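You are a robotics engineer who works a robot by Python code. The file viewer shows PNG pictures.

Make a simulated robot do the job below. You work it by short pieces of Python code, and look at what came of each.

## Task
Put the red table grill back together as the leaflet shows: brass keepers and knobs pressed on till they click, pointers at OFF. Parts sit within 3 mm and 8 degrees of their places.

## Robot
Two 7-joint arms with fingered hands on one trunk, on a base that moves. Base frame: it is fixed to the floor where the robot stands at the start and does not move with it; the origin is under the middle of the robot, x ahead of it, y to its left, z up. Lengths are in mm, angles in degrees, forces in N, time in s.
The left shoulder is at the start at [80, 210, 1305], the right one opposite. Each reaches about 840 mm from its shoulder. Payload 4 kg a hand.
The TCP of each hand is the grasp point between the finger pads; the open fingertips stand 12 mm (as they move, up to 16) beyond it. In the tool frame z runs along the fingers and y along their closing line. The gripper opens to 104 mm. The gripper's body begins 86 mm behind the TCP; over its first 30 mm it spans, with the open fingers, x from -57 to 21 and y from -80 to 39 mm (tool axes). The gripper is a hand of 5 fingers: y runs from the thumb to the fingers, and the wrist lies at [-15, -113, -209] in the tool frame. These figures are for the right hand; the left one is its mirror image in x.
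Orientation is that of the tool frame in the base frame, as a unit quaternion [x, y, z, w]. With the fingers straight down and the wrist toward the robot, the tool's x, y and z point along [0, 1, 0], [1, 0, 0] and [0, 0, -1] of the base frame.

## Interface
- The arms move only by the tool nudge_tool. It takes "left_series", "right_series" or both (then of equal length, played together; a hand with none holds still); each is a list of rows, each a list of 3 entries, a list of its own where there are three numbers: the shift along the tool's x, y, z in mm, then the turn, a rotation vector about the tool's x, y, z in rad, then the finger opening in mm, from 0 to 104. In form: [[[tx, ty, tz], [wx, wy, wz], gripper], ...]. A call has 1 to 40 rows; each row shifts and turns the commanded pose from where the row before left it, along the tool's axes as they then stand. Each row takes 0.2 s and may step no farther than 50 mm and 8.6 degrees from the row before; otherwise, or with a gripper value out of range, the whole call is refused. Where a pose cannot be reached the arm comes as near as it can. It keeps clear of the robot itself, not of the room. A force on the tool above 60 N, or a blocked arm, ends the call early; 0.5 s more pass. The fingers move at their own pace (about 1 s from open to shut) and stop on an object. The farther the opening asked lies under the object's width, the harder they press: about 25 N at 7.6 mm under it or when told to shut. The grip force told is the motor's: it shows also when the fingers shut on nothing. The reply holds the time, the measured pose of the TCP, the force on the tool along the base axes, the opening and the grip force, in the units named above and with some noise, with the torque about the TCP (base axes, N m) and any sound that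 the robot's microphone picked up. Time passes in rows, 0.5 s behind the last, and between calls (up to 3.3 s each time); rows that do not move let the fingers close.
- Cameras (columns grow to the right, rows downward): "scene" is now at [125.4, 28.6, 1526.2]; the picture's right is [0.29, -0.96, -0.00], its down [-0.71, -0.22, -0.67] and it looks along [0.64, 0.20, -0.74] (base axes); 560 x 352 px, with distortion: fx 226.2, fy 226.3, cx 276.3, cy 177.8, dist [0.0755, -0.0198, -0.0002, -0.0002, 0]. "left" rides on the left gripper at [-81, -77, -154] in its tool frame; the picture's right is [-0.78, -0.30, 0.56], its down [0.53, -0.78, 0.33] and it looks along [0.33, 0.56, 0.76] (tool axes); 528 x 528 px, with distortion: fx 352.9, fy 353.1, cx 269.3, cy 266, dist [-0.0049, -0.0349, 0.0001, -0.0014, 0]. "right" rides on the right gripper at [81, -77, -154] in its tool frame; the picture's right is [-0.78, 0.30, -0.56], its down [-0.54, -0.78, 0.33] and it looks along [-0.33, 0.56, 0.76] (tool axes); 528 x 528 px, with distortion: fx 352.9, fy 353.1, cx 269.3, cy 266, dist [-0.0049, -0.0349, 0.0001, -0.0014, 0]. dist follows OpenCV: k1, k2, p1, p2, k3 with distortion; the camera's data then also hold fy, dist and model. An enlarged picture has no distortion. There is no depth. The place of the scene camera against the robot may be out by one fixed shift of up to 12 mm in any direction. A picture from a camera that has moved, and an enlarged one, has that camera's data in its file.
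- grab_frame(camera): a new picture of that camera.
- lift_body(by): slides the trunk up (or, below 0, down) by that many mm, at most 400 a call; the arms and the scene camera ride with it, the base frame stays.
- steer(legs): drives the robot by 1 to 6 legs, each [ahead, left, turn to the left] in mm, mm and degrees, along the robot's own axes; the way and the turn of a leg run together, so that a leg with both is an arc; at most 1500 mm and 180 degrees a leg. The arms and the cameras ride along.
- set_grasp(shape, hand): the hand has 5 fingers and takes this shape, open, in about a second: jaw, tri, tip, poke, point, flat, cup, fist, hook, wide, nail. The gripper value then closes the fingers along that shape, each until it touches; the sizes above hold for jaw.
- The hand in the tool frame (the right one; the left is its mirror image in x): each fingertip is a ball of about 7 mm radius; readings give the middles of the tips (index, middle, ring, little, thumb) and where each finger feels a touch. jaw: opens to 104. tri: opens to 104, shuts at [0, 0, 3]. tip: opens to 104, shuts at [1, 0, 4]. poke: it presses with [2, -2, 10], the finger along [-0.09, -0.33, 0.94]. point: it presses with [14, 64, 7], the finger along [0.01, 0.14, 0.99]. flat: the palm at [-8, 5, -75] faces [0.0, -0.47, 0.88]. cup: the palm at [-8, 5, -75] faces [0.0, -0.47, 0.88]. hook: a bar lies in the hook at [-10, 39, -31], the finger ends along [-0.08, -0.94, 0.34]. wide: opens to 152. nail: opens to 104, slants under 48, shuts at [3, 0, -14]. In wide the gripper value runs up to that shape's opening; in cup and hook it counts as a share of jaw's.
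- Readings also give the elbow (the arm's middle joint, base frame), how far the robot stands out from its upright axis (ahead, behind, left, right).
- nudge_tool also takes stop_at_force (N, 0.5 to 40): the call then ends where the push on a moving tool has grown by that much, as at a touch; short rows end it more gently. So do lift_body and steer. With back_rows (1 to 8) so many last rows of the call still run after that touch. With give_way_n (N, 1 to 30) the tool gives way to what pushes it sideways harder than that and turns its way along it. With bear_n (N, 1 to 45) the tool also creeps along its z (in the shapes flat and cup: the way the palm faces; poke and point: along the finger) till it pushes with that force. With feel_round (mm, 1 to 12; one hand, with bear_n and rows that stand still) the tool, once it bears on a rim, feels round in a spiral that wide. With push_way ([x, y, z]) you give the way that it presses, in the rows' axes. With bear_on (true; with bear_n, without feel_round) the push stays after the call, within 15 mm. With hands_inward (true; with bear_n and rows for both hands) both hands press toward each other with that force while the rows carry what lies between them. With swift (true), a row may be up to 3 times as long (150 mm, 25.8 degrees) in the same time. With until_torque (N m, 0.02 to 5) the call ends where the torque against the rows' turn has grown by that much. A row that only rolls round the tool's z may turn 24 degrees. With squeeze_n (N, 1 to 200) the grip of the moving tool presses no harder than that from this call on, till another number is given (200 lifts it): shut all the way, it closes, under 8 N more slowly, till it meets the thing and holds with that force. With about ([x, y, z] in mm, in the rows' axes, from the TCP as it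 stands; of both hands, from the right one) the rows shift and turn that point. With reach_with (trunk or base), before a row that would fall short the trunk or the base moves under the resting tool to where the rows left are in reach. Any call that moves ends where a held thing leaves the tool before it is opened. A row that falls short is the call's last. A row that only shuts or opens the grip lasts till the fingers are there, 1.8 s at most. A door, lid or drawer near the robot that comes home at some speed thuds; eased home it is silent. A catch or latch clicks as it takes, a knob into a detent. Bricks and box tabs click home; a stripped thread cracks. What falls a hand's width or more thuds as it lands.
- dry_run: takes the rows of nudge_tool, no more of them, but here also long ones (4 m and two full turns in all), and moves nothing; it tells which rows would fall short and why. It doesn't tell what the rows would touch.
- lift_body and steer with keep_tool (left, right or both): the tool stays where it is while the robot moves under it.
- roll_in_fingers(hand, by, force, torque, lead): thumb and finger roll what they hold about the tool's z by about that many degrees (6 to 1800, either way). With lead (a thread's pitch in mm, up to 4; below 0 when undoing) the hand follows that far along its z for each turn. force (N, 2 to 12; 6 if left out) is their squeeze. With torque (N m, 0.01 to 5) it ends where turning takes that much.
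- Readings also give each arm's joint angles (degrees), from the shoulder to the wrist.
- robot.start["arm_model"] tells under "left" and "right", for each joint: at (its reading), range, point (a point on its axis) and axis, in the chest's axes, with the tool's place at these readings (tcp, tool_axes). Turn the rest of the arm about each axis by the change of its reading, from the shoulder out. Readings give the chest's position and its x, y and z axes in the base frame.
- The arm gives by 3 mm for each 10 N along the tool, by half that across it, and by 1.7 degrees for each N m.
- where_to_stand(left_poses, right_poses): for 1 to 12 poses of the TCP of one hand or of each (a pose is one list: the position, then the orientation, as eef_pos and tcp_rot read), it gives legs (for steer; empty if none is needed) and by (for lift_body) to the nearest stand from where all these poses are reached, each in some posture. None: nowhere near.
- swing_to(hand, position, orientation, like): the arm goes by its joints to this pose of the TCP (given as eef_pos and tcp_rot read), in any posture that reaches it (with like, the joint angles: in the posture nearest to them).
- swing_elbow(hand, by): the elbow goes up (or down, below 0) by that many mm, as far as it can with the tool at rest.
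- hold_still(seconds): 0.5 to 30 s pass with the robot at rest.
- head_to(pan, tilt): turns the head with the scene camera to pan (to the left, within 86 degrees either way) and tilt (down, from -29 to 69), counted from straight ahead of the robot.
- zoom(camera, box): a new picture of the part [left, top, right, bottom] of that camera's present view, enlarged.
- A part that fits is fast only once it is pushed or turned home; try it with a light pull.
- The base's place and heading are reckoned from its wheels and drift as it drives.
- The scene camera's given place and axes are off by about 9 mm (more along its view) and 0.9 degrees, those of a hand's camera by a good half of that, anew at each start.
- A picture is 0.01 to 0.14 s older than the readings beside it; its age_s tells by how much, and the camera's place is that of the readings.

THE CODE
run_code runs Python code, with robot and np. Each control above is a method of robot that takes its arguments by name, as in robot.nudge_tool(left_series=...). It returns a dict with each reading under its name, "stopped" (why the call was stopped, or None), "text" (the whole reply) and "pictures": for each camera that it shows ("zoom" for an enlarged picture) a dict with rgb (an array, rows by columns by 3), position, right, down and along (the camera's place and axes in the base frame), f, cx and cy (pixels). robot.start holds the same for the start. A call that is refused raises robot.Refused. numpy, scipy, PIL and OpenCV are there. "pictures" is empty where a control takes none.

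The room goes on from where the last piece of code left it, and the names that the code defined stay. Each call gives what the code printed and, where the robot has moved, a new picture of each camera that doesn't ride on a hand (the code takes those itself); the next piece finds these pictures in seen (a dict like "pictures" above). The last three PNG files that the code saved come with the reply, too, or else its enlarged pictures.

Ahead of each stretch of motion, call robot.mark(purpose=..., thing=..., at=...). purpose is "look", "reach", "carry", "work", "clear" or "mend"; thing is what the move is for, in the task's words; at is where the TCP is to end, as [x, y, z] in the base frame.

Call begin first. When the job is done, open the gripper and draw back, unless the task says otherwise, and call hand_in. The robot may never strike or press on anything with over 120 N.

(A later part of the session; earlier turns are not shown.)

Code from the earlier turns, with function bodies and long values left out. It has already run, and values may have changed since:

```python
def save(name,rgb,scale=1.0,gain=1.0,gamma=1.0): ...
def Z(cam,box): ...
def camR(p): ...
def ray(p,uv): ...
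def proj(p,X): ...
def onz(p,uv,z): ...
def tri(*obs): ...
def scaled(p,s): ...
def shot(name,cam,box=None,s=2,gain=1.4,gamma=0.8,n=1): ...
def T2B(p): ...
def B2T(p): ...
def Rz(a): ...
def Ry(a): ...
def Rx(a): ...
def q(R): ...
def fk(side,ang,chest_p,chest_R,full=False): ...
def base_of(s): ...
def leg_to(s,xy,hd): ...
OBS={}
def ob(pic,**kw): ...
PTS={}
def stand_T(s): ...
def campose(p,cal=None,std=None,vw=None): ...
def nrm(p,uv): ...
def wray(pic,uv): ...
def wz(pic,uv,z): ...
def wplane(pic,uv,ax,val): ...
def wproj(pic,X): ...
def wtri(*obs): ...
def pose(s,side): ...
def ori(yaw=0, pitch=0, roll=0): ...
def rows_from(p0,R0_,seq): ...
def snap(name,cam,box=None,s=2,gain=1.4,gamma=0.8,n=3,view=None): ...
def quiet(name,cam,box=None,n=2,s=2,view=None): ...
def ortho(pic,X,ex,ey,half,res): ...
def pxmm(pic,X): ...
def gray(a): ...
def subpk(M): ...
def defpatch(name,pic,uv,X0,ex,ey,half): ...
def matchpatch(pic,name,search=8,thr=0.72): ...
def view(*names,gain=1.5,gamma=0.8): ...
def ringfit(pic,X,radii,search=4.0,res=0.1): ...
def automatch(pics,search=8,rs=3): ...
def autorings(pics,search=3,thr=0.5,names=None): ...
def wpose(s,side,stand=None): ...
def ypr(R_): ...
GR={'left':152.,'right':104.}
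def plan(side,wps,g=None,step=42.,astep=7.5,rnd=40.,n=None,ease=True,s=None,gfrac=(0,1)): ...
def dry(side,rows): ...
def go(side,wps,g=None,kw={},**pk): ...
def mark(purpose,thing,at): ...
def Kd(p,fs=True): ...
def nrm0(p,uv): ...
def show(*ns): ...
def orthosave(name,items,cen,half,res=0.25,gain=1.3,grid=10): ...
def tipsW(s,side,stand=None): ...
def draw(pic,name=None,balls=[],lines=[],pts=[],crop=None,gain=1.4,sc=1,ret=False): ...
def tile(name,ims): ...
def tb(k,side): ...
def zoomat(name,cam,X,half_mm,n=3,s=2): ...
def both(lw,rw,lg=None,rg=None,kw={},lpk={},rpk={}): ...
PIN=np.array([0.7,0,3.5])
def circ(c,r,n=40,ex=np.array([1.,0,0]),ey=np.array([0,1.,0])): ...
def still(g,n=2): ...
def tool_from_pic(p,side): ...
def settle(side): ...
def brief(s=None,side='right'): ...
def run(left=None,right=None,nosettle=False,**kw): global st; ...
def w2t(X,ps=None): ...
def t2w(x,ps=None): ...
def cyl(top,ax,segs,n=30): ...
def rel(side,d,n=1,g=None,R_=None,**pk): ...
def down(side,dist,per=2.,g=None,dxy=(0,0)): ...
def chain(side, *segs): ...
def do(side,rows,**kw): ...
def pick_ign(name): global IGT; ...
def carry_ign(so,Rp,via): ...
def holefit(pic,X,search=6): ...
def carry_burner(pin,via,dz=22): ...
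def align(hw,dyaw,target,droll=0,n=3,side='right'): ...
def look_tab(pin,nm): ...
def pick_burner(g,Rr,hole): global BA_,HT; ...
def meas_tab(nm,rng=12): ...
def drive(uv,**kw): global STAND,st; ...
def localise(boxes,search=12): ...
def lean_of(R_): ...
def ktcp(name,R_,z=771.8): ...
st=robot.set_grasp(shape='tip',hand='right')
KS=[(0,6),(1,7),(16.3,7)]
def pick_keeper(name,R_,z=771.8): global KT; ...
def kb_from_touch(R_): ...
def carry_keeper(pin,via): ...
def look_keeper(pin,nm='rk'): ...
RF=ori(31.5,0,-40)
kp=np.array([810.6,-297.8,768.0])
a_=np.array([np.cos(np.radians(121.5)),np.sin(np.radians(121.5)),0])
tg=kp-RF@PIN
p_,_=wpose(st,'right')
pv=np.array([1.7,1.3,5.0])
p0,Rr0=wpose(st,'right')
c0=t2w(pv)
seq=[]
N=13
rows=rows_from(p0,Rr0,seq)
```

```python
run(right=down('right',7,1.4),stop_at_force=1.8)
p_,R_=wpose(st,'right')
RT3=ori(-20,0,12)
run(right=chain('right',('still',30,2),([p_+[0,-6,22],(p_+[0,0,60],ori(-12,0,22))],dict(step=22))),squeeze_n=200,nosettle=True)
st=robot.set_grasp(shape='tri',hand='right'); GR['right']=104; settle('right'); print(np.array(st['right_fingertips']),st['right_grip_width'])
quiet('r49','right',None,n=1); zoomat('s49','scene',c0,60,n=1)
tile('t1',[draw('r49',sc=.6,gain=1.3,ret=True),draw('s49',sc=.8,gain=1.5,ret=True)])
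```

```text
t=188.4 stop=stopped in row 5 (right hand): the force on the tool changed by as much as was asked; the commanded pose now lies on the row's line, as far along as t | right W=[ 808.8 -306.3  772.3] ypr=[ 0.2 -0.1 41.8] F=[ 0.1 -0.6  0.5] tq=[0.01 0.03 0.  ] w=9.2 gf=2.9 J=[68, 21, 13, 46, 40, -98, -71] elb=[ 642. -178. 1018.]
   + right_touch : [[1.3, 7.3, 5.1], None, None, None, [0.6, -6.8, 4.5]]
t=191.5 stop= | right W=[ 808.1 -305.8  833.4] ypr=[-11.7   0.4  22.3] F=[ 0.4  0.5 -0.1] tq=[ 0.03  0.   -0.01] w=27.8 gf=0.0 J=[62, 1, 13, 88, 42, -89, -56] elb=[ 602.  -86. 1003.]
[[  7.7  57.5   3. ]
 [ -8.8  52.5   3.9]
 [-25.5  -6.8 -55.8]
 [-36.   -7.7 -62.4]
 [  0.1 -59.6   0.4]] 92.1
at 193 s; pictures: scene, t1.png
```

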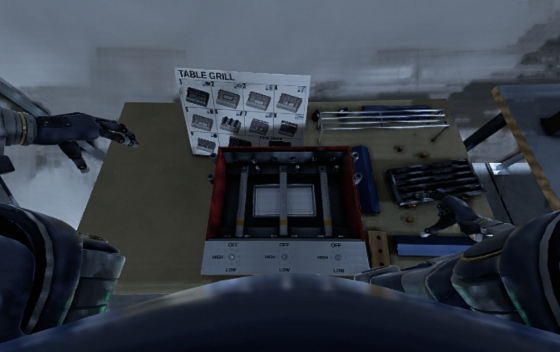

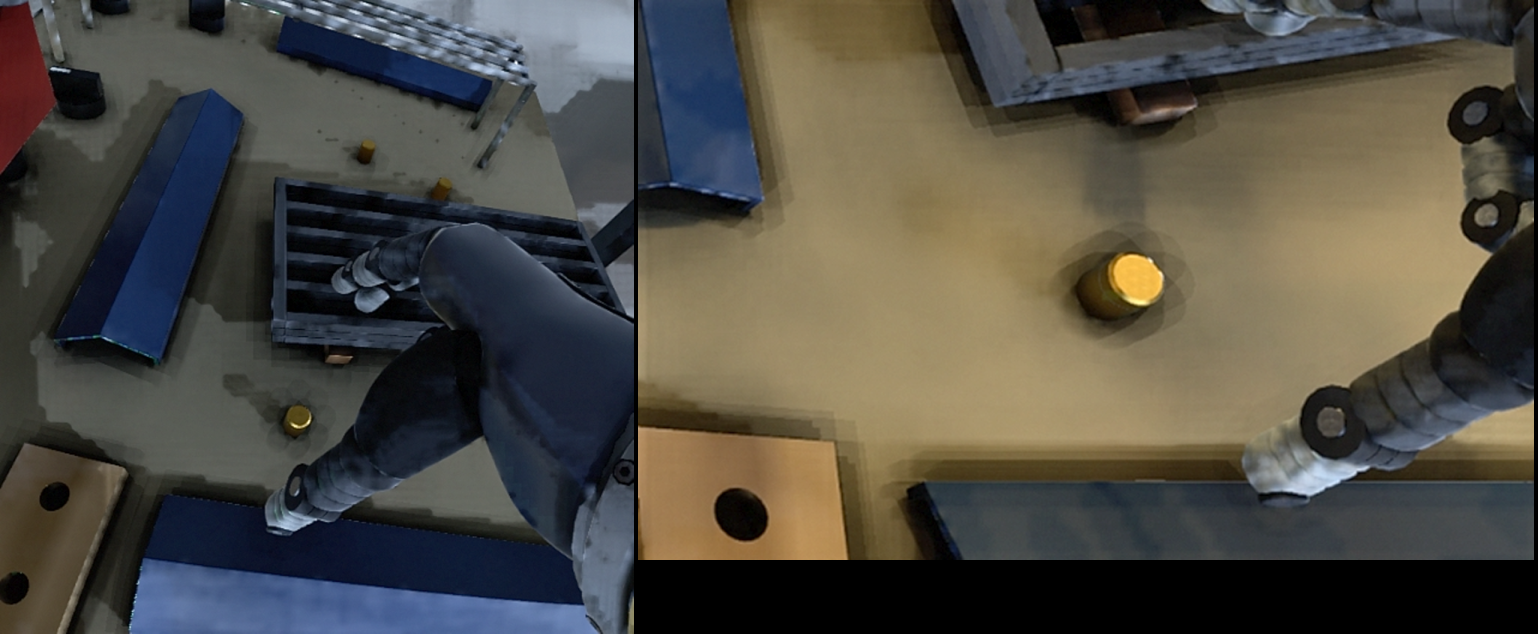

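```python
for k in ('r49','s49'):
    m=ringfit(k,np.array([808,-301,778.]),[6],6); print(k,m[1],np.array([808,-301,778.])+m[2]); OBS[(k,'k1b')]=m[0]
print(wtri(*[(k,OBS[(k,'k1b')]) for k in ('r49','s49')]))
PTS['k1b']=wz('r49',OBS[('r49','k1b')],777.3)*.6+.4*wz('s49',OBS[('s49','k1b')],777.3); OBS.pop(('r49','k1b')); OBS.pop(('s49','k1b')); print(PTS['k1b'])
NEST=np.array([-0.3,1.0,3.5])
def ktcp(name,R_,z=772.0): return np.r_[PTS[name][:2],z]-R_@NEST
RT3=ori(-20,0,10)
mark('reach','first brass keeper (step 5)',ktcp('k1b',RT3))
go('right',[(ktcp('k1b',RT3)+[0,0,40],RT3),(ktcp('k1b',RT3)+[0,0,20],RT3)],g=28,gfrac=(0,.6),n=5)
def prelook(name):
    quiet('rp','right',[190,250,350,410],n=1); m=ringfit('rp',PTS[name],[6],4); print('seen',m[1],m[2],np.array(st['right_fingertips'])[[0,1,4]]); return m[2] if m[1]>0.5 else np.zeros(3)
d=prelook('k1b')
def pick_keeper(name,R_,d=np.zeros(3),sq=12):
    global KT
    run(right=chain('right',([(ktcp(name,R_)+0.7*d,R_)],dict(n=4)),('still',0,4)),squeeze_n=sq)
    print(np.array(st['right_fingertips'])[[0,1,4]]); quiet('rg','right',[190,250,350,410],n=1)
    m=ringfit('rg',PTS[name],[6],4); KT=w2t(PTS[name]+m[2]); print('top in hand',KT,m[1],m[2])
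    draw('rg',lines=cyl(PTS[name]+m[2],[0,0,1],KS),balls=tb('rg','right'),crop=(200,200,850,700),gain=1.3)
pick_keeper('k1b',RT3,d)
```

```text
r49 0.5893911123275757 [ 809.9 -301.6  778. ]
s49 0.8028682470321655 [ 809.   -302.24  778.  ]
(array([ 808.83, -301.27,  779.96]), [0.4, 0.4])
[ 809.77 -302.07  777.3 ]
t=195.2 stop= | right W=[ 808.9 -301.5  794.4] ypr=[-20.1  -0.3   9.8] F=[ 0.5 -0.6 -0.2] tq=[0.01 0.03 0.03] w=30.9 gf=3.7 J=[58, -10, 8, 93, 37, -67, -53] elb=[ 566.  -33. 1015.]
seen 0.561829686164856 [-0.59  0.39  0.  ] [[  9.   20.1   4. ]
 [ -8.9  20.8   3.8]
 [ -0.7 -23.6   2.6]]
t=198.1 stop= | right W=[ 806.5 -301.7  773.1] ypr=[-20.    0.1   9.9] F=[0.2 0.1 0.1] tq=[0.02 0.   0.03] w=3.8 gf=12.0 J=[58, -10, 9, 90, 39, -64, -56] elb=[ 566.  -33. 1015.]
   + right_touch : [[5.8, 5.8, 2.7], [-5.6, 7.5, 4.4], None, None, [0.3, -3.9, 2.3]]
[[  8.7   5.8   3.7]
 [-10.4  10.6   3.9]
 [  1.5  -9.4   2.5]]
top in hand [-0.87  2.86 -4.37] 0.42125189304351807 [-1.15 -2.09  0.  ]
at 198 s; pictures: scene, rg.png
```

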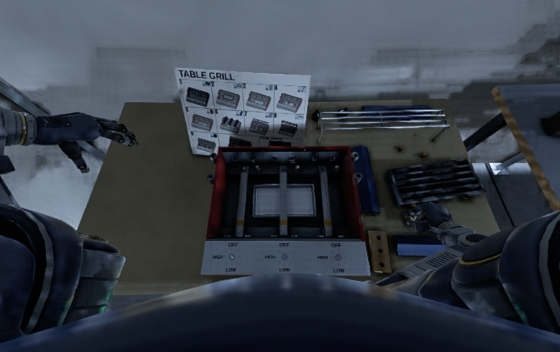

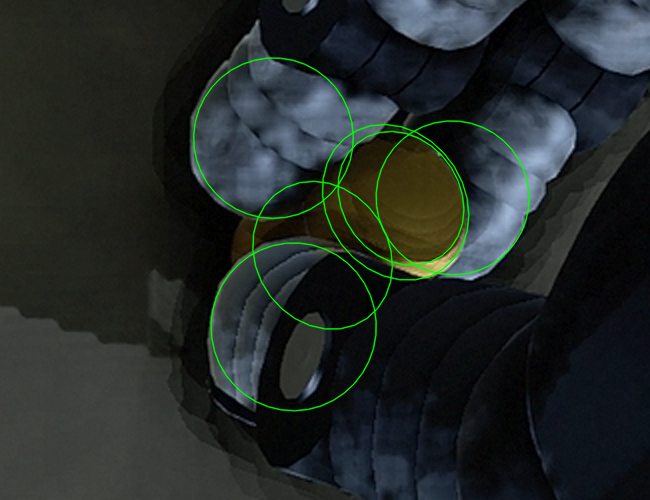

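```python
mark('carry','first brass keeper (step 5)',(961,237,853))
p_,R_=wpose(st,'right')
go('right',[(p_+[0,0,20],R_),(p_+[0,0,45],ori(-35,0,6))],step=15)
print(np.array(st['right_fingertips'])[[0,1,4]])
quiet('rg','right',[215,275,325,385],n=2); zoomat('sg','scene',t2w([0,3,5]),22,n=3)
kt=t2w([-0.4,3,-4]); ax=-wpose(st,'right')[1][:,2]
KS=[(0,6),(1,7),(18,7)]
tile('t1',[draw('rg',lines=cyl(kt,ax,KS),sc=.7,gain=1.6,ret=True),draw('sg',lines=cyl(kt,ax,KS),crop=(200,0,920,700),gain=1.6,ret=True)])
```

```text
t=199.5 stop= | right W=[ 806.8 -302.8  819.8] ypr=[-34.8  -0.1   6.2] F=[-0.5 -0.5 -0.4] tq=[-0.01  0.   -0.03] w=3.8 gf=11.7 J=[58, -17, 3, 104, 25, -57, -32] elb=[ 549.   -5. 1024.]
   + right_touch : [[4.7, 4.5, 1.6], [-6.2, 6.8, 2.4], None, None, [-0.8, -4.4, 1.1]]
[[  9.    5.4   4.6]
 [-10.4  10.6   3.9]
 [  1.5  -9.4   2.5]]
at 200 s; pictures: scene, t1.png
```

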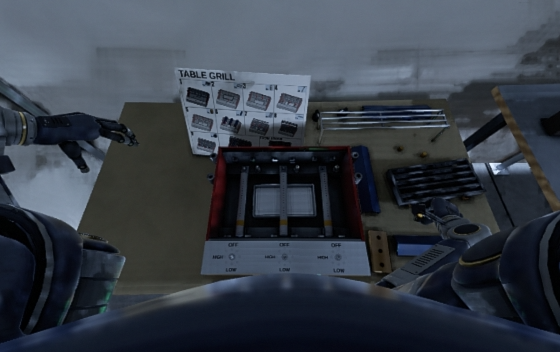

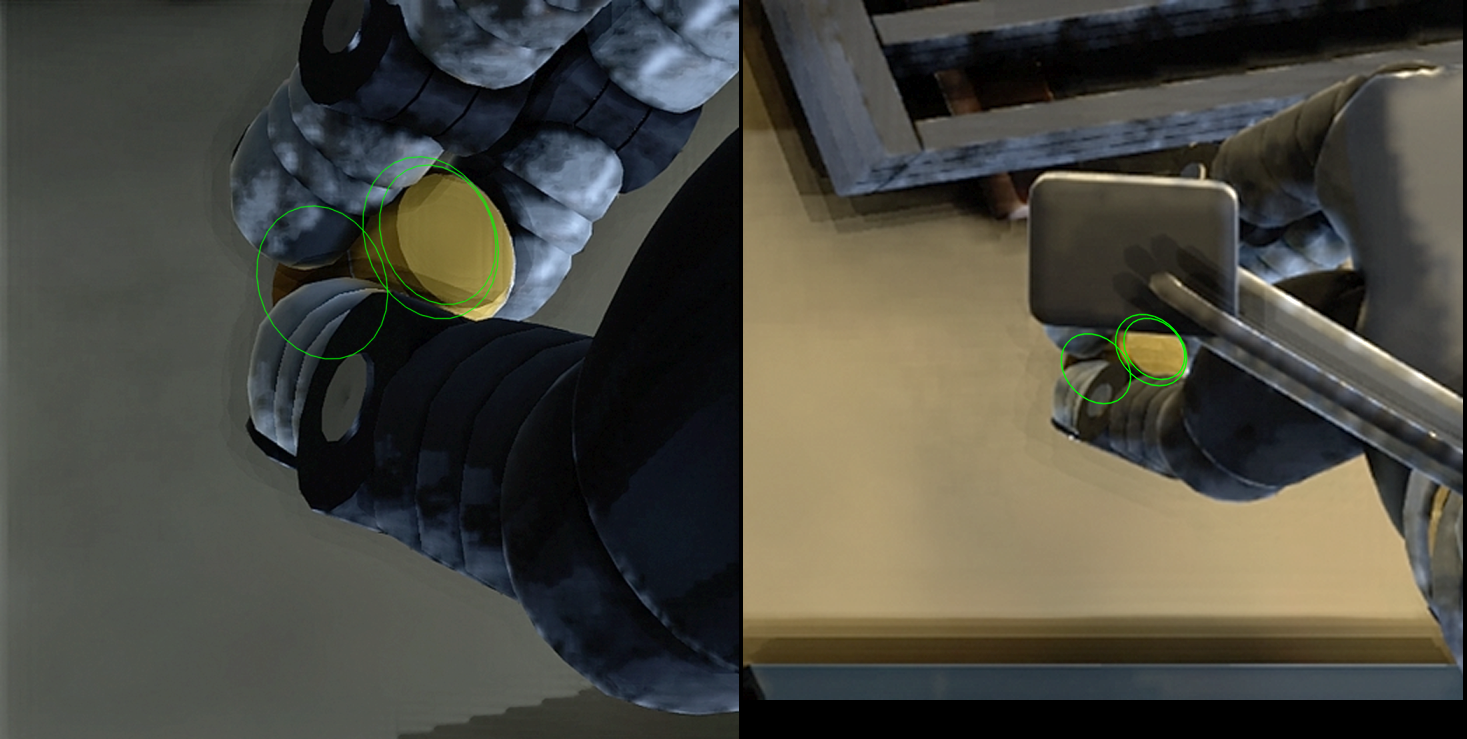

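```python
def ray_tool(pic,uv,z):
    o,v=wray(pic,uv); p_,R_=wpose(st,'right'); o=R_.T@(o-p_); v=R_.T@v; return o+v*(z-o[2])/v[2]
for z in (-3.5,-4.5,-5.5): print(ray_tool('rg',(456/.7,246/.7),z))
RPk=ori(-93,0,2.5); p0,Rr0=wpose(st,'right')
for dz in (0,60,90,120):
    seq=[((850,-150,1000+dz),ori(-60)),((930,237,980+dz),RPk),((961,237,940+dz),RPk),((961,237,854+dz),RPk)]
    print(dz,dry('right',rows_from(p0,Rr0,[(a,b_,0) for a,b_ in seq]))[:200])
```

```text
[-2.65  3.21 -3.5 ]
[-2.1   2.62 -4.5 ]
[-1.54  2.03 -5.5 ]
0 right hand would fall short: row 2, 3, 4 (row 2: joint 1, 2 at its end (1 is at the shoulder); short by 9.0 mm and 1.0 degrees; the last pose is in reach with the trunk moved by -50.0 mm; with reach_w
60 every row is in reach
90 every row is in reach
120 every row is in reach
at 200 s; pictures: scene
```

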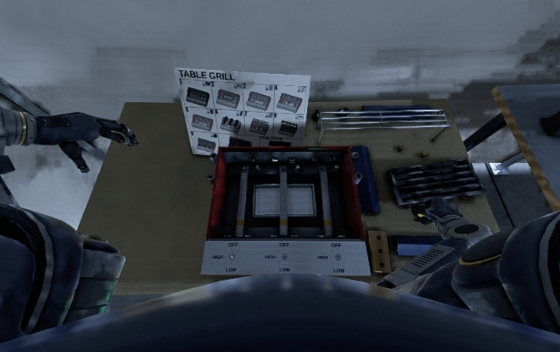

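```python
KB=np.array([-1.7,2.3,13.0]); KT=KB-[0,0,18]
tgt=np.r_[PTS['piL'][:2],853.2+26]-RPk@KB
go('right',[((820,-280,930),ori(-45,0,4)),((860,-130,1030),ori(-65,0,3)),(np.r_[tgt[:2],1045]+[-10,0,0],RPk)],step=40)
def lift(by):
    global st
    st=robot.lift_body(by=by); settle('right'); settle('left'); print('trunk',st['chest position'],st['stopped']); brief()
lift(-75)
go('right',[(tgt+[-3,0,40],RPk),(tgt,RPk)],step=28)
def look_pin(pin,nm='rk'):
    quiet(nm,'right',[170,250,330,410],n=1); b_=t2w(KB); pn=PTS[pin]; m=ringfit(nm,pn,[2.0,3.0],3); print('bottom',b_,'pin',pn,'seen',m[1],m[2])
    draw(nm,lines=cyl(t2w(KT),-wpose(st,'right')[1][:,2],KS)+cyl(pn,[0,0,1],[(0,2),(1,3),(12.7,3)]),crop=(50,150,900,800),gain=2.2); return pn+m[2]
pn=look_pin('piL')
```

```text
t=207.4 stop= | right W=[ 949.8  241.3 1044.9] ypr=[-93.   -0.1   2.4] F=[-0.5  0.1 -0.1] tq=[ 0.    0.   -0.02] w=4.2 gf=12.1 J=[-70, 78, 67, 36, -96, -114, 124] elb=[ 681.  183. 1232.]
   + right_touch : [[4.3, 3.1, 1.7], [-5.3, 8.0, 3.5], None, None, [-0.7, -3.7, 1.5]]
trunk [467.7, 264.5, 1230.2] None
t=208.9 stop= | right W=[950.5 240.1 971.4] ypr=[-93.1   0.    2.5] F=[0.2 0.7 0. ] tq=[-0.01  0.01 -0.03] w=4.2 gf=12.3 J=[-70, 78, 67, 36, -96, -114, 124] elb=[ 682.  185. 1158.]
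   + right_touch : [[5.0, 4.4, 1.5], [-5.8, 7.8, 3.9], None, None, [-0.8, -4.2, 2.3]]
t=210.2 stop= | right W=[960.8 238.3 891.4] ypr=[-93.    0.    2.4] F=[-0.1 -0.2  0. ] tq=[ 0.01 -0.   -0.04] w=4.2 gf=12.1 J=[-65, 72, 68, 25, -91, -107, 133] elb=[ 704.  170. 1131.]
   + right_touch : [[5.7, 4.2, 1.3], [-5.3, 7.1, 4.5], None, None, [-0.5, -4.0, 1.6]]
bottom [959.56 236.11 878.29] pin [960.9  237.21 853.14] seen 0.40226316452026367 [ 0.4   1.46 -0.  ]
at 210 s; pictures: scene, rk.png
```

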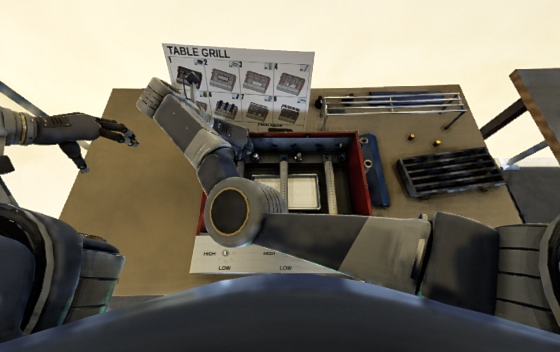

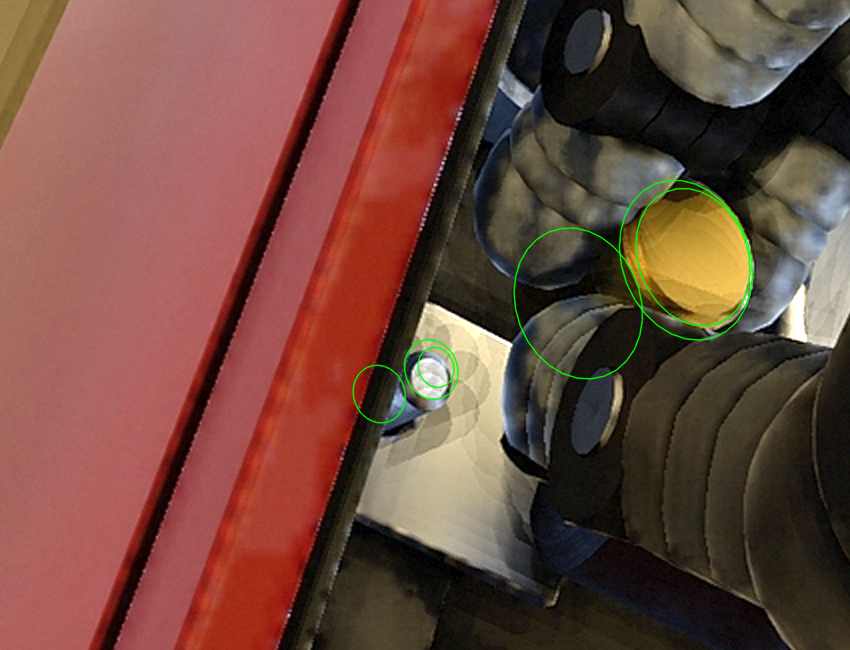

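```python
p_,R_=wpose(st,'right')
rows=plan('right',[p_+[1.2,1.8,-10],p_+[1.2,1.8,-19]],n=3,ease=False)+down('right',20,2.0)
run(right=rows,stop_at_force=4); print('bottom',t2w(KB))
```

```text
t=213.5 stop=stopped in row 13 (right hand): the force on the tool changed by as much as was asked; the commanded pose now lies on the row's line, as far along as  | right W=[962.1 240.7 857.8] ypr=[-93.    0.    2.4] F=[-1.2 -1.8  0.7] tq=[-0.01 -0.03 -0.03] w=4.0 gf=11.8 J=[-61, 71, 67, 16, -89, -104, 139] elb=[ 724.  158. 1123.]
   + right_touch : [[4.4, 4.8, 2.3], [-6.3, 7.1, 4.8], None, None, [0.7, -3.7, 1.8]]
bottom [960.79 238.47 844.71]
at 214 s; pictures: scene
```

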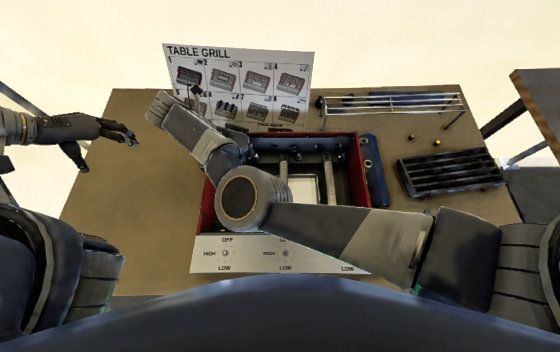

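```python
mark('work','first brass keeper (step 5): press it home',(962,240,853))
rows=still(0,2)+down('right',12,1.5); print(dry('right',rows))
run(right=rows,stop_at_force=22,squeeze_n=25); print('bottom',t2w(KB),np.array(st['right_fingertips'])[[0,1,4]])
```

```text
every row is in reach
t=216.4 stop=stopped in row 10 (right hand): the force on the tool changed by as much as was asked; the commanded pose now lies on the row's line, as far along as  | right W=[962.4 244.1 856.3] ypr=[-92.8   0.3   2.6] F=[-1.   6.1  1.8] tq=[-0.05  0.    0.03] w=2.5 gf=25.0 J=[-60, 71, 67, 13, -89, -104, 140] elb=[ 728.  156. 1124.]
   + right_touch : [None, [-8.2, 8.1, 3.4], None, None, [0.6, -1.3, 0.9]]
bottom [961.22 241.74 843.26] [[  7.   -5.8  -0.5]
 [-11.6  10.2   4.5]
 [ -0.7  -5.1   0.7]]
at 216 s; pictures: scene
```

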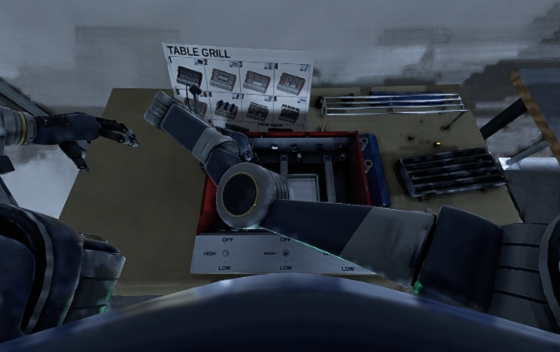

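```python
p_,R_=wpose(st,'right')
mark('clear','first brass keeper (step 5)',(950,238,970))
do('right',chain('right',('still',24,3),([p_+[-1,-3,30]],dict(n=3,ease=False))),squeeze_n=200)
quiet('rk','right',[170,250,330,410],n=1); draw('rk',lines=cyl(np.r_[PTS['piL'][:2],862],[0,0,1],KS),crop=(50,150,900,800),gain=2.2,sc=.8)
go('right',[(p_+[-12,-10,110],R_)],nosettle=True) if False else go('right',[(p_+[-12,-10,110],R_)])
lift(75)
RT3=ori(-90,0,5)
print(dry('right',plan('right',[((1000,-100,1000),ori(-85,0,5)),(ktcp('k2',RT3)+[-5,0,130],RT3),(ktcp('k2',RT3),RT3)])))
```

```text
t=220.2 stop= | right W=[962.6 236.9 886.8] ypr=[-93.2  -0.    2.5] F=[ 1.2  0.1 -0.8] tq=[ 0.01 -0.03 -0.01] w=22.8 gf=0.0 J=[-64, 71, 66, 25, -88, -107, 133] elb=[ 710.  168. 1125.]
t=222.0 stop= | right W=[949.7 234.8 965. ] ypr=[-92.6   0.4   2.4] F=[-0.4 -0.7  0.8] tq=[ 0.   -0.03  0.  ] w=23.1 gf=0.0 J=[-71, 76, 63, 37, -92, -114, 123] elb=[ 679.  184. 1144.]
trunk [466.4, 263.8, 1304.5] None
t=223.5 stop= | right W=[ 951.   233.7 1038.8] ypr=[-92.7   0.3   2.5] F=[ 0.6 -0.1 -0.2] tq=[-0.01 -0.03  0.02] w=23.1 gf=0.0 J=[-70, 75, 64, 37, -92, -114, 123] elb=[ 684.  186. 1218.]
every row is in reach
at 223 s; pictures: scene, rk.png
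```

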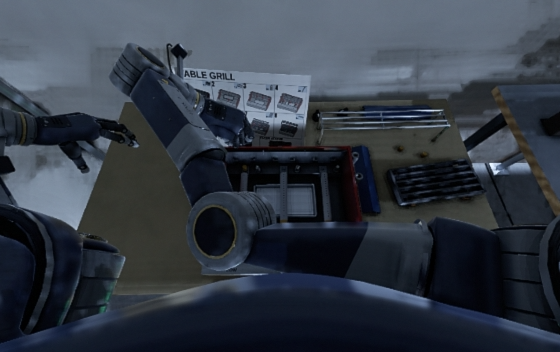

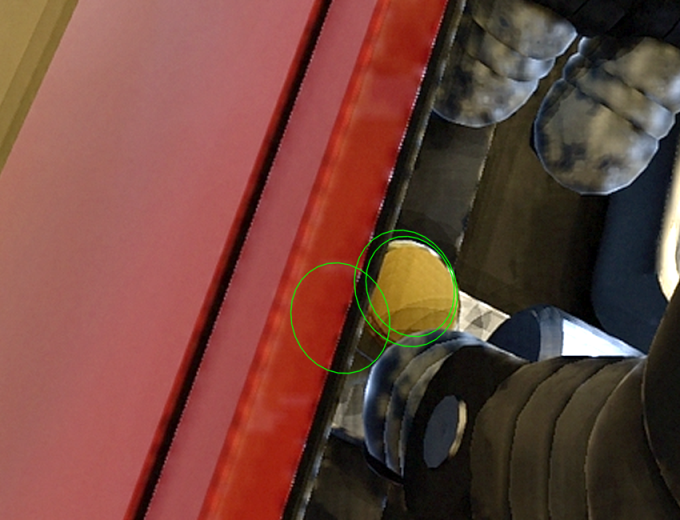

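```python
RT3=ori(-90,0,3); NEST=np.array([-0.6,1.5,3.5])
mark('reach','second brass keeper (step 5)',ktcp('k2',RT3))
go('right',[((990,-100,1000),ori(-88,0,3)),(ktcp('k2',RT3)+[-12,5,130],RT3),(ktcp('k2',RT3)+[0,0,20],RT3)],g=28)
d=prelook('k2'); print(w2t(PTS['k2']+d))
pick_keeper('k2',RT3,d,sq=10)
```

```text
t=228.2 stop= | right W=[1080.2 -333.4  796.5] ypr=[-90.1   0.2   3.1] F=[ 0.3  1.1 -0.2] tq=[ 0.02  0.04 -0.01] w=26.1 gf=0.1 J=[-7, 49, 71, 38, -89, -51, 79] elb=[ 822.  -51. 1103.]
seen 0.42285725474357605 [ 1.16  0.8  -0.  ] [[  8.4  20.5   3.8]
 [ -8.4  21.1   3.8]
 [  0.6 -21.2   2.4]]
[-2.21  1.02 19.46]
t=231.4 stop= | right W=[1078.6 -331.4  778. ] ypr=[-90.1   0.1   3.1] F=[-0.  -0.1  0.1] tq=[ 0.02 -0.01  0.01] w=3.8 gf=9.8 J=[-4, 48, 69, 33, -90, -50, 83] elb=[ 819.  -59. 1098.]
   + right_touch : [[7.1, 7.7, 4.7], [-4.6, 5.1, 3.9], None, None, [1.2, -4.2, 3.9]]
[[ 8.5 12.7  4.5]
 [-8.1  7.   3.4]
 [ 0.  -9.6  3.4]]
top in hand [0.65 3.61 1.13] 0.35746514797210693 [ 0.33 -0.52  0.  ]
at 231 s; pictures: scene, rg.png
```

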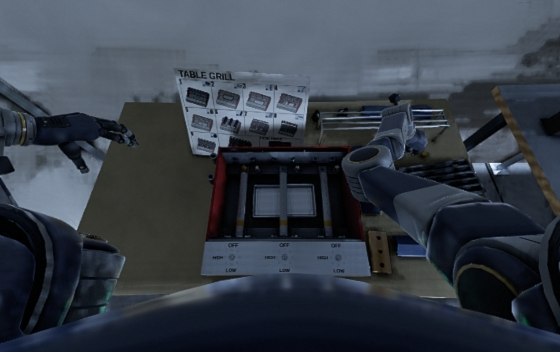

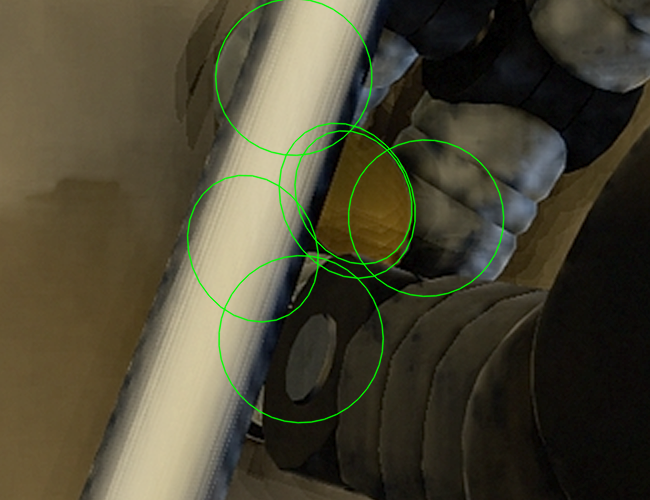

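```python
mark('carry','second brass keeper (step 5)',(960,107,857))
p_,R_=wpose(st,'right')
go('right',[p_+[0,0,15],p_+[-12,0,40]],step=16)
print(np.array(st['right_fingertips'])[[0,1,4]])
quiet('rg','right',[215,275,325,385],n=2)
kt=t2w([1,3,-0.5]); ax=-wpose(st,'right')[1][:,2]
draw('rg',lines=cyl(kt,ax,KS),sc=.7,gain=1.6)
```

```text
t=232.9 stop= | right W=[1066.6 -331.4  818.9] ypr=[-89.8   0.1   3. ] F=[-0.8 -0.2  0.9] tq=[ 0.   -0.02 -0.03] w=4.2 gf=9.9 J=[-13, 49, 76, 48, -85, -52, 71] elb=[ 814.  -28. 1103.]
   + right_touch : [[6.3, 8.1, 3.6], [-5.1, 4.9, 5.2], None, None, [-0.4, -4.6, 3.1]]
[[ 8.5 12.7  4.5]
 [-8.1  7.   3.4]
 [-0.7 -9.8  3.3]]
at 233 s; pictures: scene, rg.png
```

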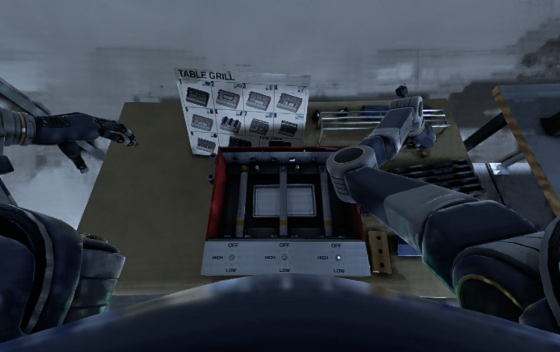

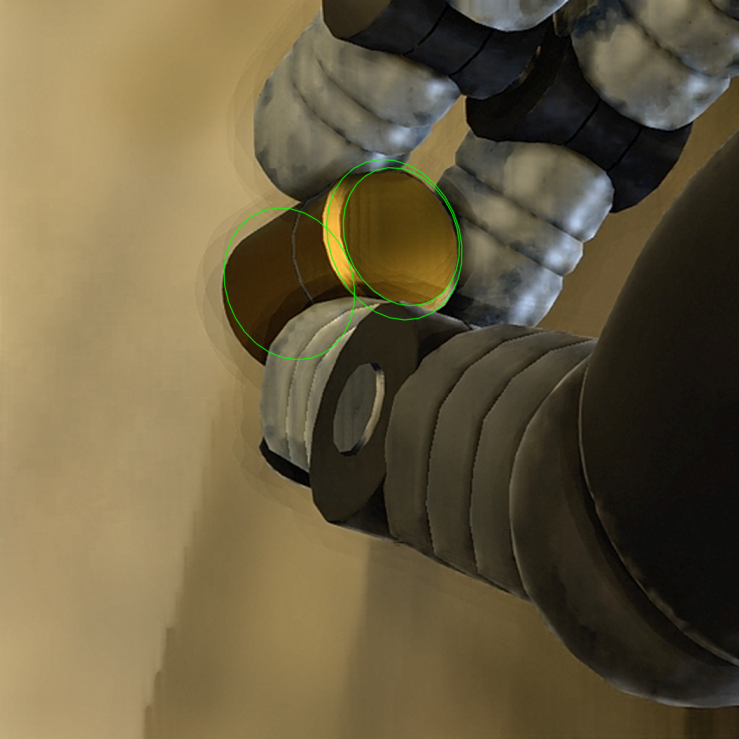

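```python
KT=np.array([1.4,2.1,-1.5]); KB=np.array([1.1,1.7,16.5])
def carry_keeper(pin):
    p_,R_=wpose(st,'right'); tgt=np.r_[PTS[pin][:2],853.2+26]-RPk@KB
    go('right',[(p_+[-15,0,90],R_),((1000,-150,985),RPk),(np.r_[tgt[:2],985]+[-8,0,0],RPk),(tgt+[-3,0,35],RPk),(tgt,RPk)],step=40)
    return look_pin(pin)
pn=carry_keeper('piM')
```

```text
t=237.0 stop= | right W=[961.8 109.2 894.1] ypr=[-93.2  -0.3   2.6] F=[-0.   0.5 -1. ] tq=[-0.01  0.    0.03] w=4.0 gf=9.9 J=[-74, 57, 79, 58, -91, -93, 113] elb=[ 649.  149. 1138.]
   + right_touch : [[6.0, 8.1, 4.2], [-4.6, 5.0, 4.0], None, None, [1.3, -4.7, 2.4]]
bottom [963.6  107.46 877.63] pin [960.38 107.4  853.06] seen 0.4902067482471466 [ 1.52  2.33 -0.  ]
at 237 s; pictures: scene, rk.png
```

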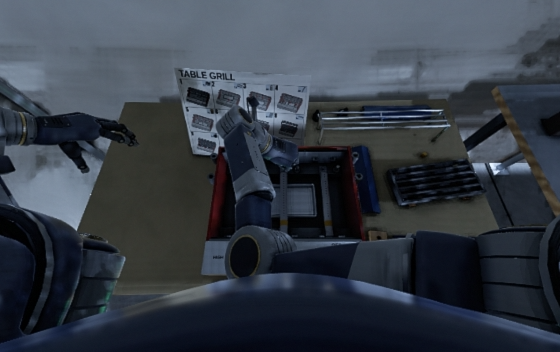

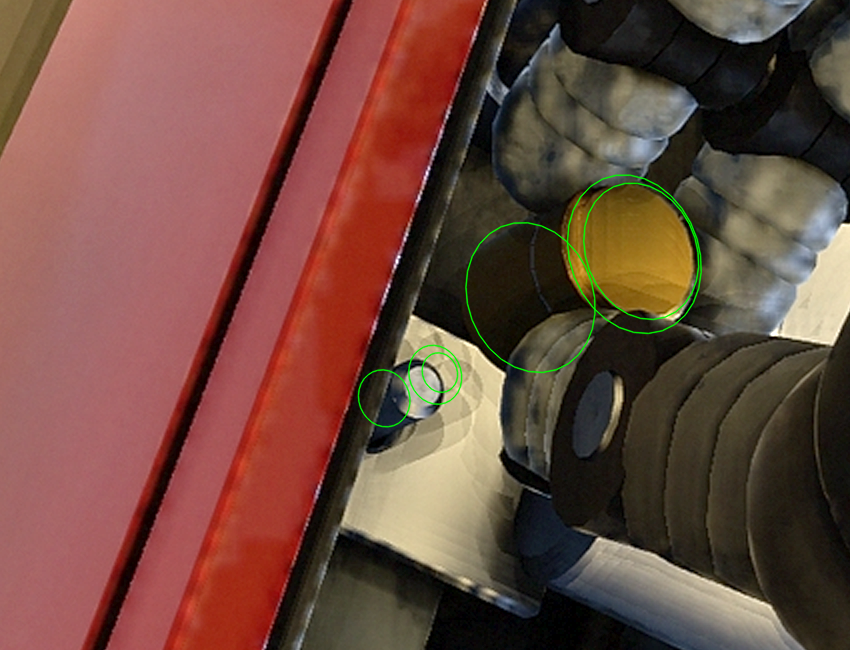

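```python
def lower_keeper(dx,dy):
    p_,R_=wpose(st,'right'); h_=t2w(KB)[2]-858.5
    rows=plan('right',[p_+[dx,dy,-h_/2],p_+[dx,dy,-h_]],n=3,ease=False)+down('right',20,2.0)
    run(right=rows,stop_at_force=4); print('bottom',t2w(KB))
lower_keeper(-1.4,1.7)
```

```text
t=240.4 stop=stopped in row 13 (right hand): the force on the tool changed by as much as was asked; the commanded pose now lies on the row's line, as far along as  | right W=[960.  112.  860.2] ypr=[-93.2  -0.3   2.7] F=[ 1.2 -0.4  0.8] tq=[-0.01  0.02 -0.01] w=4.8 gf=9.4 J=[-73, 55, 80, 52, -91, -90, 118] elb=[ 655.  141. 1129.]
   + right_touch : [[6.2, 8.1, 4.1], [-4.3, 4.9, 4.3], None, None, [1.7, -4.4, 3.8]]
bottom [961.83 110.29 843.71]
at 240 s; pictures: scene
```

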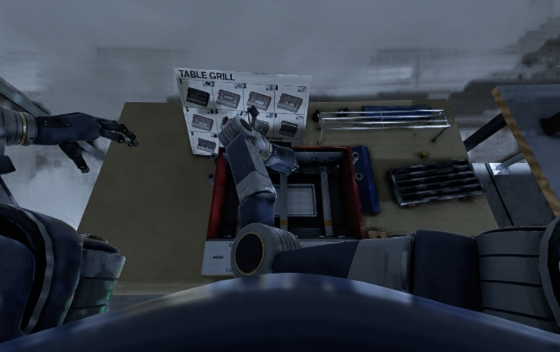

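```python
p_,R_=wpose(st,'right')
mark('clear','second brass keeper (step 5)',p_+[-8,0,100])
do('right',chain('right',('still',24,2),([p_+[-1,0,30],p_+[-8,0,100]],dict(n=4,ease=False))),squeeze_n=200,nosettle=True)
def ktcp(name,R_,z=770.8): return np.r_[PTS[name][:2],z]-R_@NEST
mark('reach','third brass keeper (step 5)',ktcp('k3',RT3))
go('right',[((975,-100,990),RT3),(ktcp('k3',RT3)+[-8,20,130],RT3),(ktcp('k3',RT3)+[0,0,20],RT3)],g=28)
d=prelook('k3'); print(w2t(PTS['k3']+d))
pick_keeper('k3',RT3,d,sq=10)
```

```text
t=243.4 stop= | right W=[949.3 112.4 960.8] ypr=[-93.1  -0.4   2.7] F=[ 0.5 -0.7  1. ] tq=[-0.04  0.01  0.03] w=23.8 gf=0.0 J=[-79, 62, 76, 67, -95, -99, 106] elb=[ 634.  166. 1159.]
t=248.0 stop= | right W=[1052.1 -410.9  795.2] ypr=[-90.1   0.2   3.1] F=[-0.3 -0.1  0.6] tq=[0.02 0.03 0.02] w=27.1 gf=0.0 J=[4, 48, 68, 37, -84, -46, 70] elb=[ 823.  -94. 1099.]
seen 0.6094306111335754 [-0.37 -0.29  0.  ] [[  8.9  20.7   5.2]
 [-10.   21.2   3.5]
 [ -0.5 -21.4   3.4]]
[-1.65 -1.18 18.11]
t=251.0 stop= | right W=[1053.  -407.1  773.3] ypr=[-89.8  -0.2   2.8] F=[-0.1 -0.1  0.4] tq=[ 0.02 -0.01 -0.03] w=5.1 gf=9.5 J=[7, 48, 68, 31, -88, -44, 75] elb=[ 823. -101. 1103.]
   + right_touch : [[6.5, 6.6, 3.8], [-4.4, 7.6, 3.8], None, None, [0.3, -4.8, 1.5]]
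[[ 9.2  8.9  4. ]
 [-8.4 10.2  4.2]
 [-0.3 -8.2  2.2]]
top in hand [-0.53  3.37 -3.76] 0.5207951664924622 [ 0.56 -0.99  0.  ]
at 251 s; pictures: scene, rg.png
```

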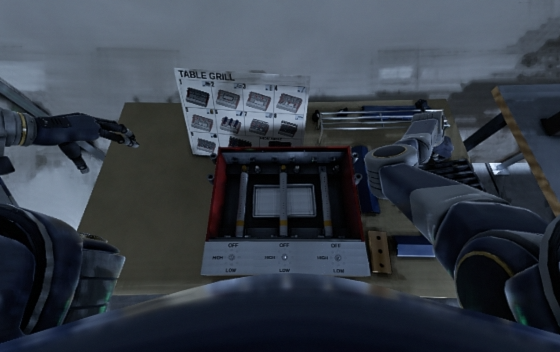

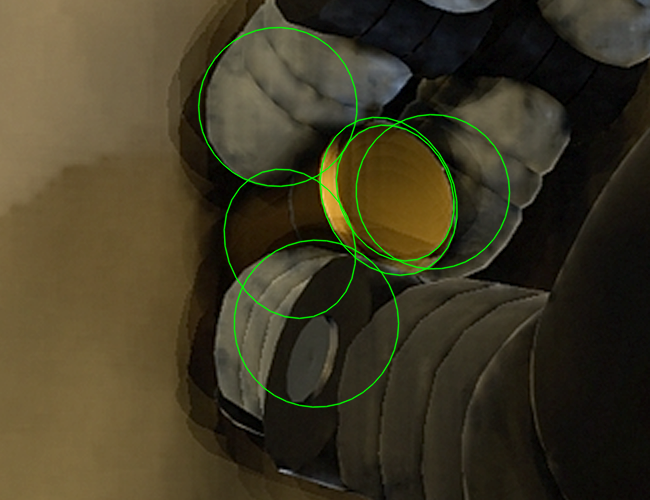

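```python
KT=np.array([0.4,2.4,-5.3]); KB=np.array([0.4,2.2,12.7])
mark('carry','third brass keeper (step 5)',(960,-20,857))
pn=carry_keeper('piR')
```

```text
t=255.5 stop= | right W=[959.1 -20.8 892.7] ypr=[-92.8   0.3   2.3] F=[ 0.3  0.1 -0.1] tq=[-0.01  0.02  0.02] w=4.8 gf=10.6 J=[-75, 49, 85, 79, -86, -85, 93] elb=[ 643.  124. 1107.]
   + right_touch : [[5.5, 6.3, 3.1], [-4.4, 6.8, 5.1], None, None, [0.1, -3.3, 1.9]]
bottom [959.9  -23.11 880.06] pin [959.82 -22.18 853.2 ] seen 0.40023869276046753 [-0.69  0.65  0.  ]
at 256 s; pictures: scene, rk.png
```

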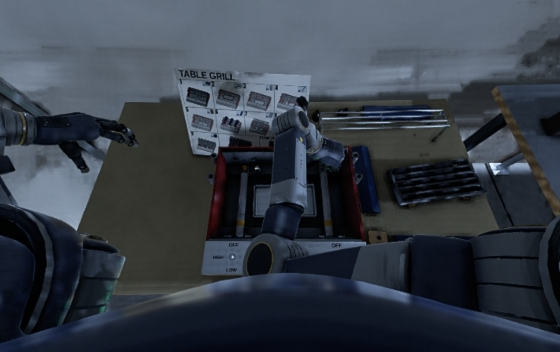

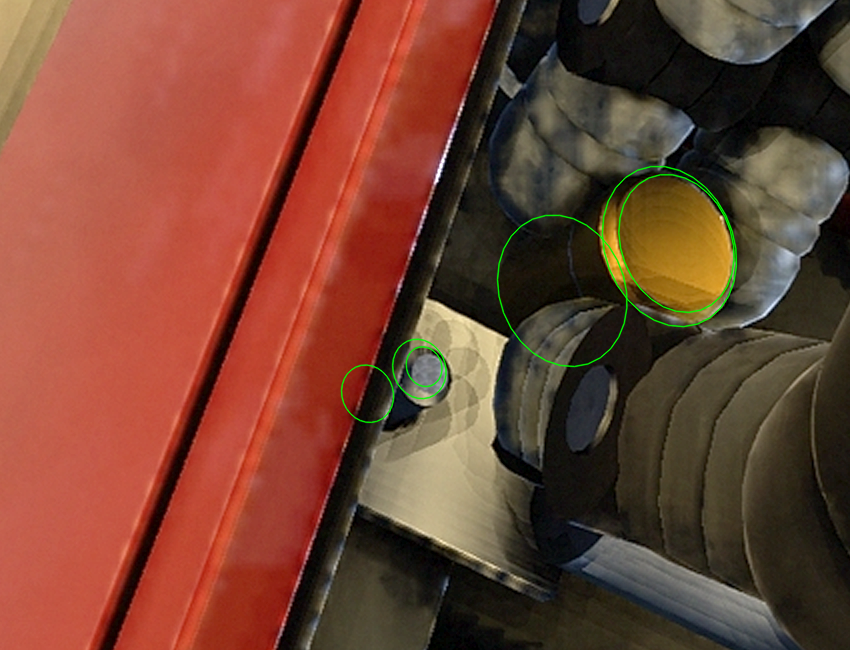

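```python
lower_keeper(-0.5,1.3)
```

```text
t=258.0 stop=stopped in row 8 (right hand): the force on the tool changed by as much as was asked; the commanded pose now lies on the row's line, as far along as t | right W=[959.1 -18.7 865.3] ypr=[-92.8   0.2   2.3] F=[0.2 0.1 0.9] tq=[ 0.01  0.01 -0.02] w=4.9 gf=9.8 J=[-75, 46, 86, 75, -84, -83, 97] elb=[ 635.  120. 1098.]
   + right_touch : [[6.3, 6.2, 2.8], [-5.4, 6.9, 4.5], None, None, [0.0, -4.2, 2.2]]
bottom [959.92 -20.96 852.67]
at 258 s; pictures: scene
```

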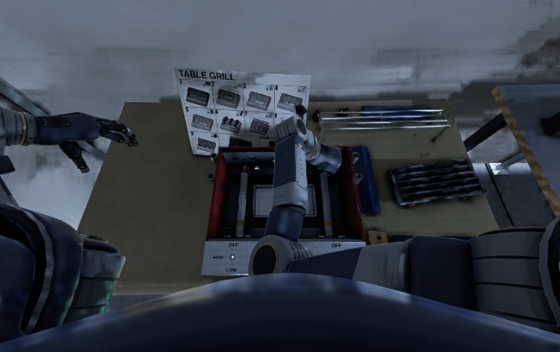

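```python
brief()
quiet('rk','right',[170,250,330,410],n=1); zoomat('sk','scene',PTS['piR'],30,n=2); zoomat('lk','left',PTS['piR'],40,n=1)
pn=PTS['piR']; ln=cyl(t2w(KT),-wpose(st,'right')[1][:,2],KS)+cyl(pn,[0,0,1],[(0,2),(1,3),(12.7,3)])
tile('t1',[draw('rk',lines=ln,crop=(300,250,900,750),gain=2.2,ret=True),draw('sk',lines=ln,crop=(310,100,810,600),gain=2.2,ret=True),draw('lk',lines=ln,sc=.47,gain=2,ret=True)])
```

```text
t=258.0 stop=stopped in row 8 (right hand): the force on the tool changed by as much as was asked; the commanded pose now lies on the row's line, as far along as t | right W=[959.1 -18.7 865.3] ypr=[-92.8   0.2   2.3] F=[0.2 0.1 0.9] tq=[ 0.01  0.01 -0.02] w=4.9 gf=9.8 J=[-75, 46, 86, 75, -84, -83, 97] elb=[ 635.  120. 1098.]
   + right_touch : [[6.3, 6.2, 2.8], [-5.4, 6.9, 4.5], None, None, [0.0, -4.2, 2.2]]
at 258 s; pictures: t1.png
```

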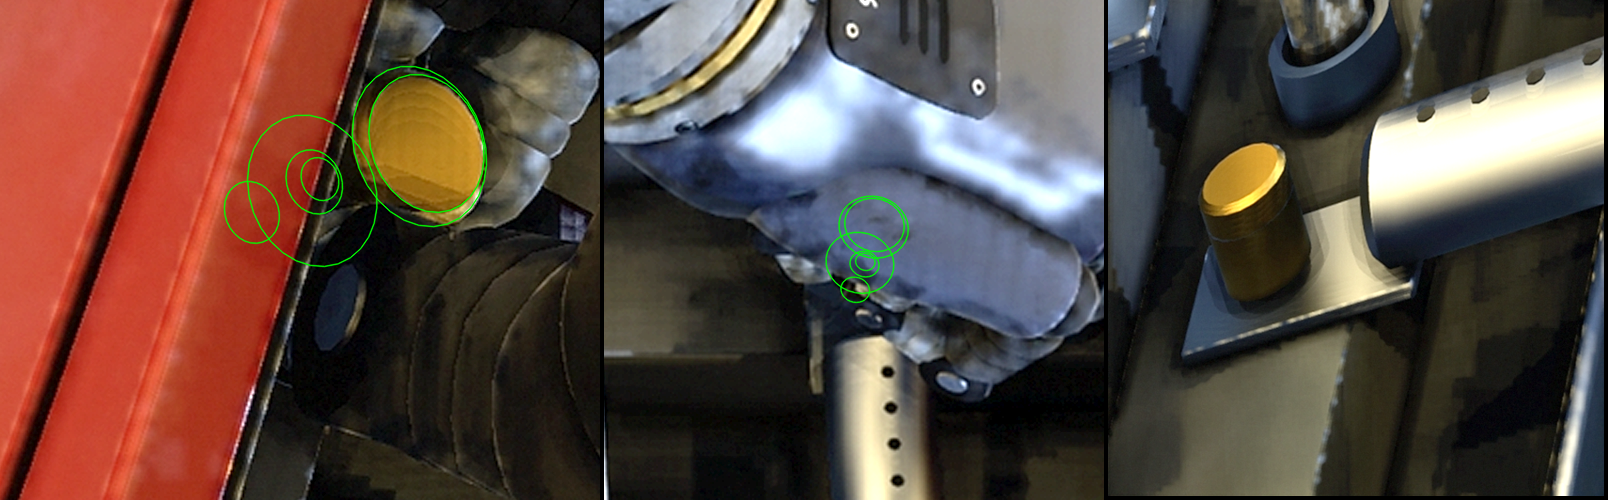

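```python
mark('work','third brass keeper (step 5): feel it onto its pin',(959,-20,857))
p_,R_=wpose(st,'right')
run(right=still(0,3),bear_n=7,feel_round=3,push_way=(R_.T@np.array([0,0,-1.])).round(4).tolist())
print('bottom',t2w(KB),np.array(st['right_fingertips'])[[0,1,4]]); print(st['stopped'])
```

```text
t=261.2 stop=stopped in row 3 (right hand): it sank and bears again, or is held from two sides; the commanded pose is now the measured one | right W=[959.2 -20.8 855.2] ypr=[-93.5   0.5   3.4] F=[ 0.9 -0.8  3.3] tq=[-0.01 -0.04  0.01] w=4.4 gf=9.5 J=[-75, 45, 86, 74, -84, -82, 100] elb=[ 639.  114. 1095.]
   + right_touch : [[6.2, 5.7, 3.0], [-4.7, 4.9, 4.8], None, None, [0.1, -3.5, 2.4]]
   + the right tool went since the first touch : [0.4, -0.3, -7.4]
bottom [960.24 -23.18 842.6 ] [[10.1  8.8  4.3]
 [-8.8  8.5  2.9]
 [ 0.3 -9.7  2.9]]
stopped in row 3 (right hand): it sank and bears again, or is held from two sides; the commanded pose is now the measured one
at 261 s; pictures: scene
```

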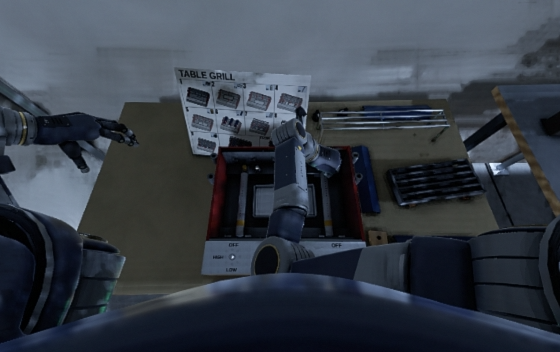

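```python
p_,R_=wpose(st,'right')
RPo=ori(10,19,0); PK=np.array([2,-2,10.])
mark('clear','third brass keeper (step 5)',(940,-15,975))
do('right',chain('right',('still',20,2),([p_+[-1,0,30],(p_+[-10,5,100],ori(-80,3,3)),((935,-10,975),ori(-30,12,0))],dict(step=40))),squeeze_n=200,nosettle=True)
mark('work','brass keepers (step 5): press the right one home',np.r_[PTS['piR'][:2],858]-RPo@PK)
st=robot.set_grasp(shape='poke',hand='right'); settle('right'); GR['right']=st['right_grip_width']; print(np.array(st['right_fingertips']),st['right_grip_width'])
GR['right']=0.
tg=np.r_[PTS['piR'][:2],862+12]-RPo@PK
go('right',[(tg+[-12,0,55],RPo),(tg,RPo)],step=32)
print(np.array(st['right_fingertips']),tipsW(st,'right')[0])
quiet('rk','right',None,n=1); quiet('rk2','right',[170,250,330,410],n=1)
tile('t1',[draw('rk',sc=.66,gain=2,ret=True),draw('rk2',lines=cyl(np.r_[PTS['piR'][:2],862],[0,0,1],KS),balls=tb('rk2','right')[:1],pts=[t2w(PK)],sc=.66,gain=2,ret=True)])
```

```text
t=265.2 stop= | right W=[933.2  -7.6 974.6] ypr=[-29.6  12.2   0.1] F=[0.4 1.1 0. ] tq=[ 0.01  0.02 -0.03] w=19.4 gf=0.1 J=[-107, 1, 69, 116, -46, -91, 56] elb=[ 585. -100. 1006.]
   + heard : snap
[[  2.4   3.9   3.8]
 [-10.2  -4.3 -42.2]
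 [-24.8  -7.4 -51.5]
 [-38.   -8.6 -56.4]
 [ 10.7   0.  -37.4]] 0.2
t=269.1 stop= | right W=[957.6 -22.  883.7] ypr=[10.  19.1  0. ] F=[ 0.9  0.2 -0.3] tq=[0.02 0.03 0.06] w=0.2 gf=0.0 J=[-87, -36, 45, 108, -21, -40, 58] elb=[ 581. -280. 1071.]
[[  2.6  -0.3   3.3]
 [ -7.7  -3.8 -47.2]
 [-25.2  -7.  -54.7]
 [-36.4  -8.4 -62.6]
 [  6.5  -2.7 -41.1]] [957.97 -19.35 880.48]
at 269 s; pictures: scene, t1.png
```

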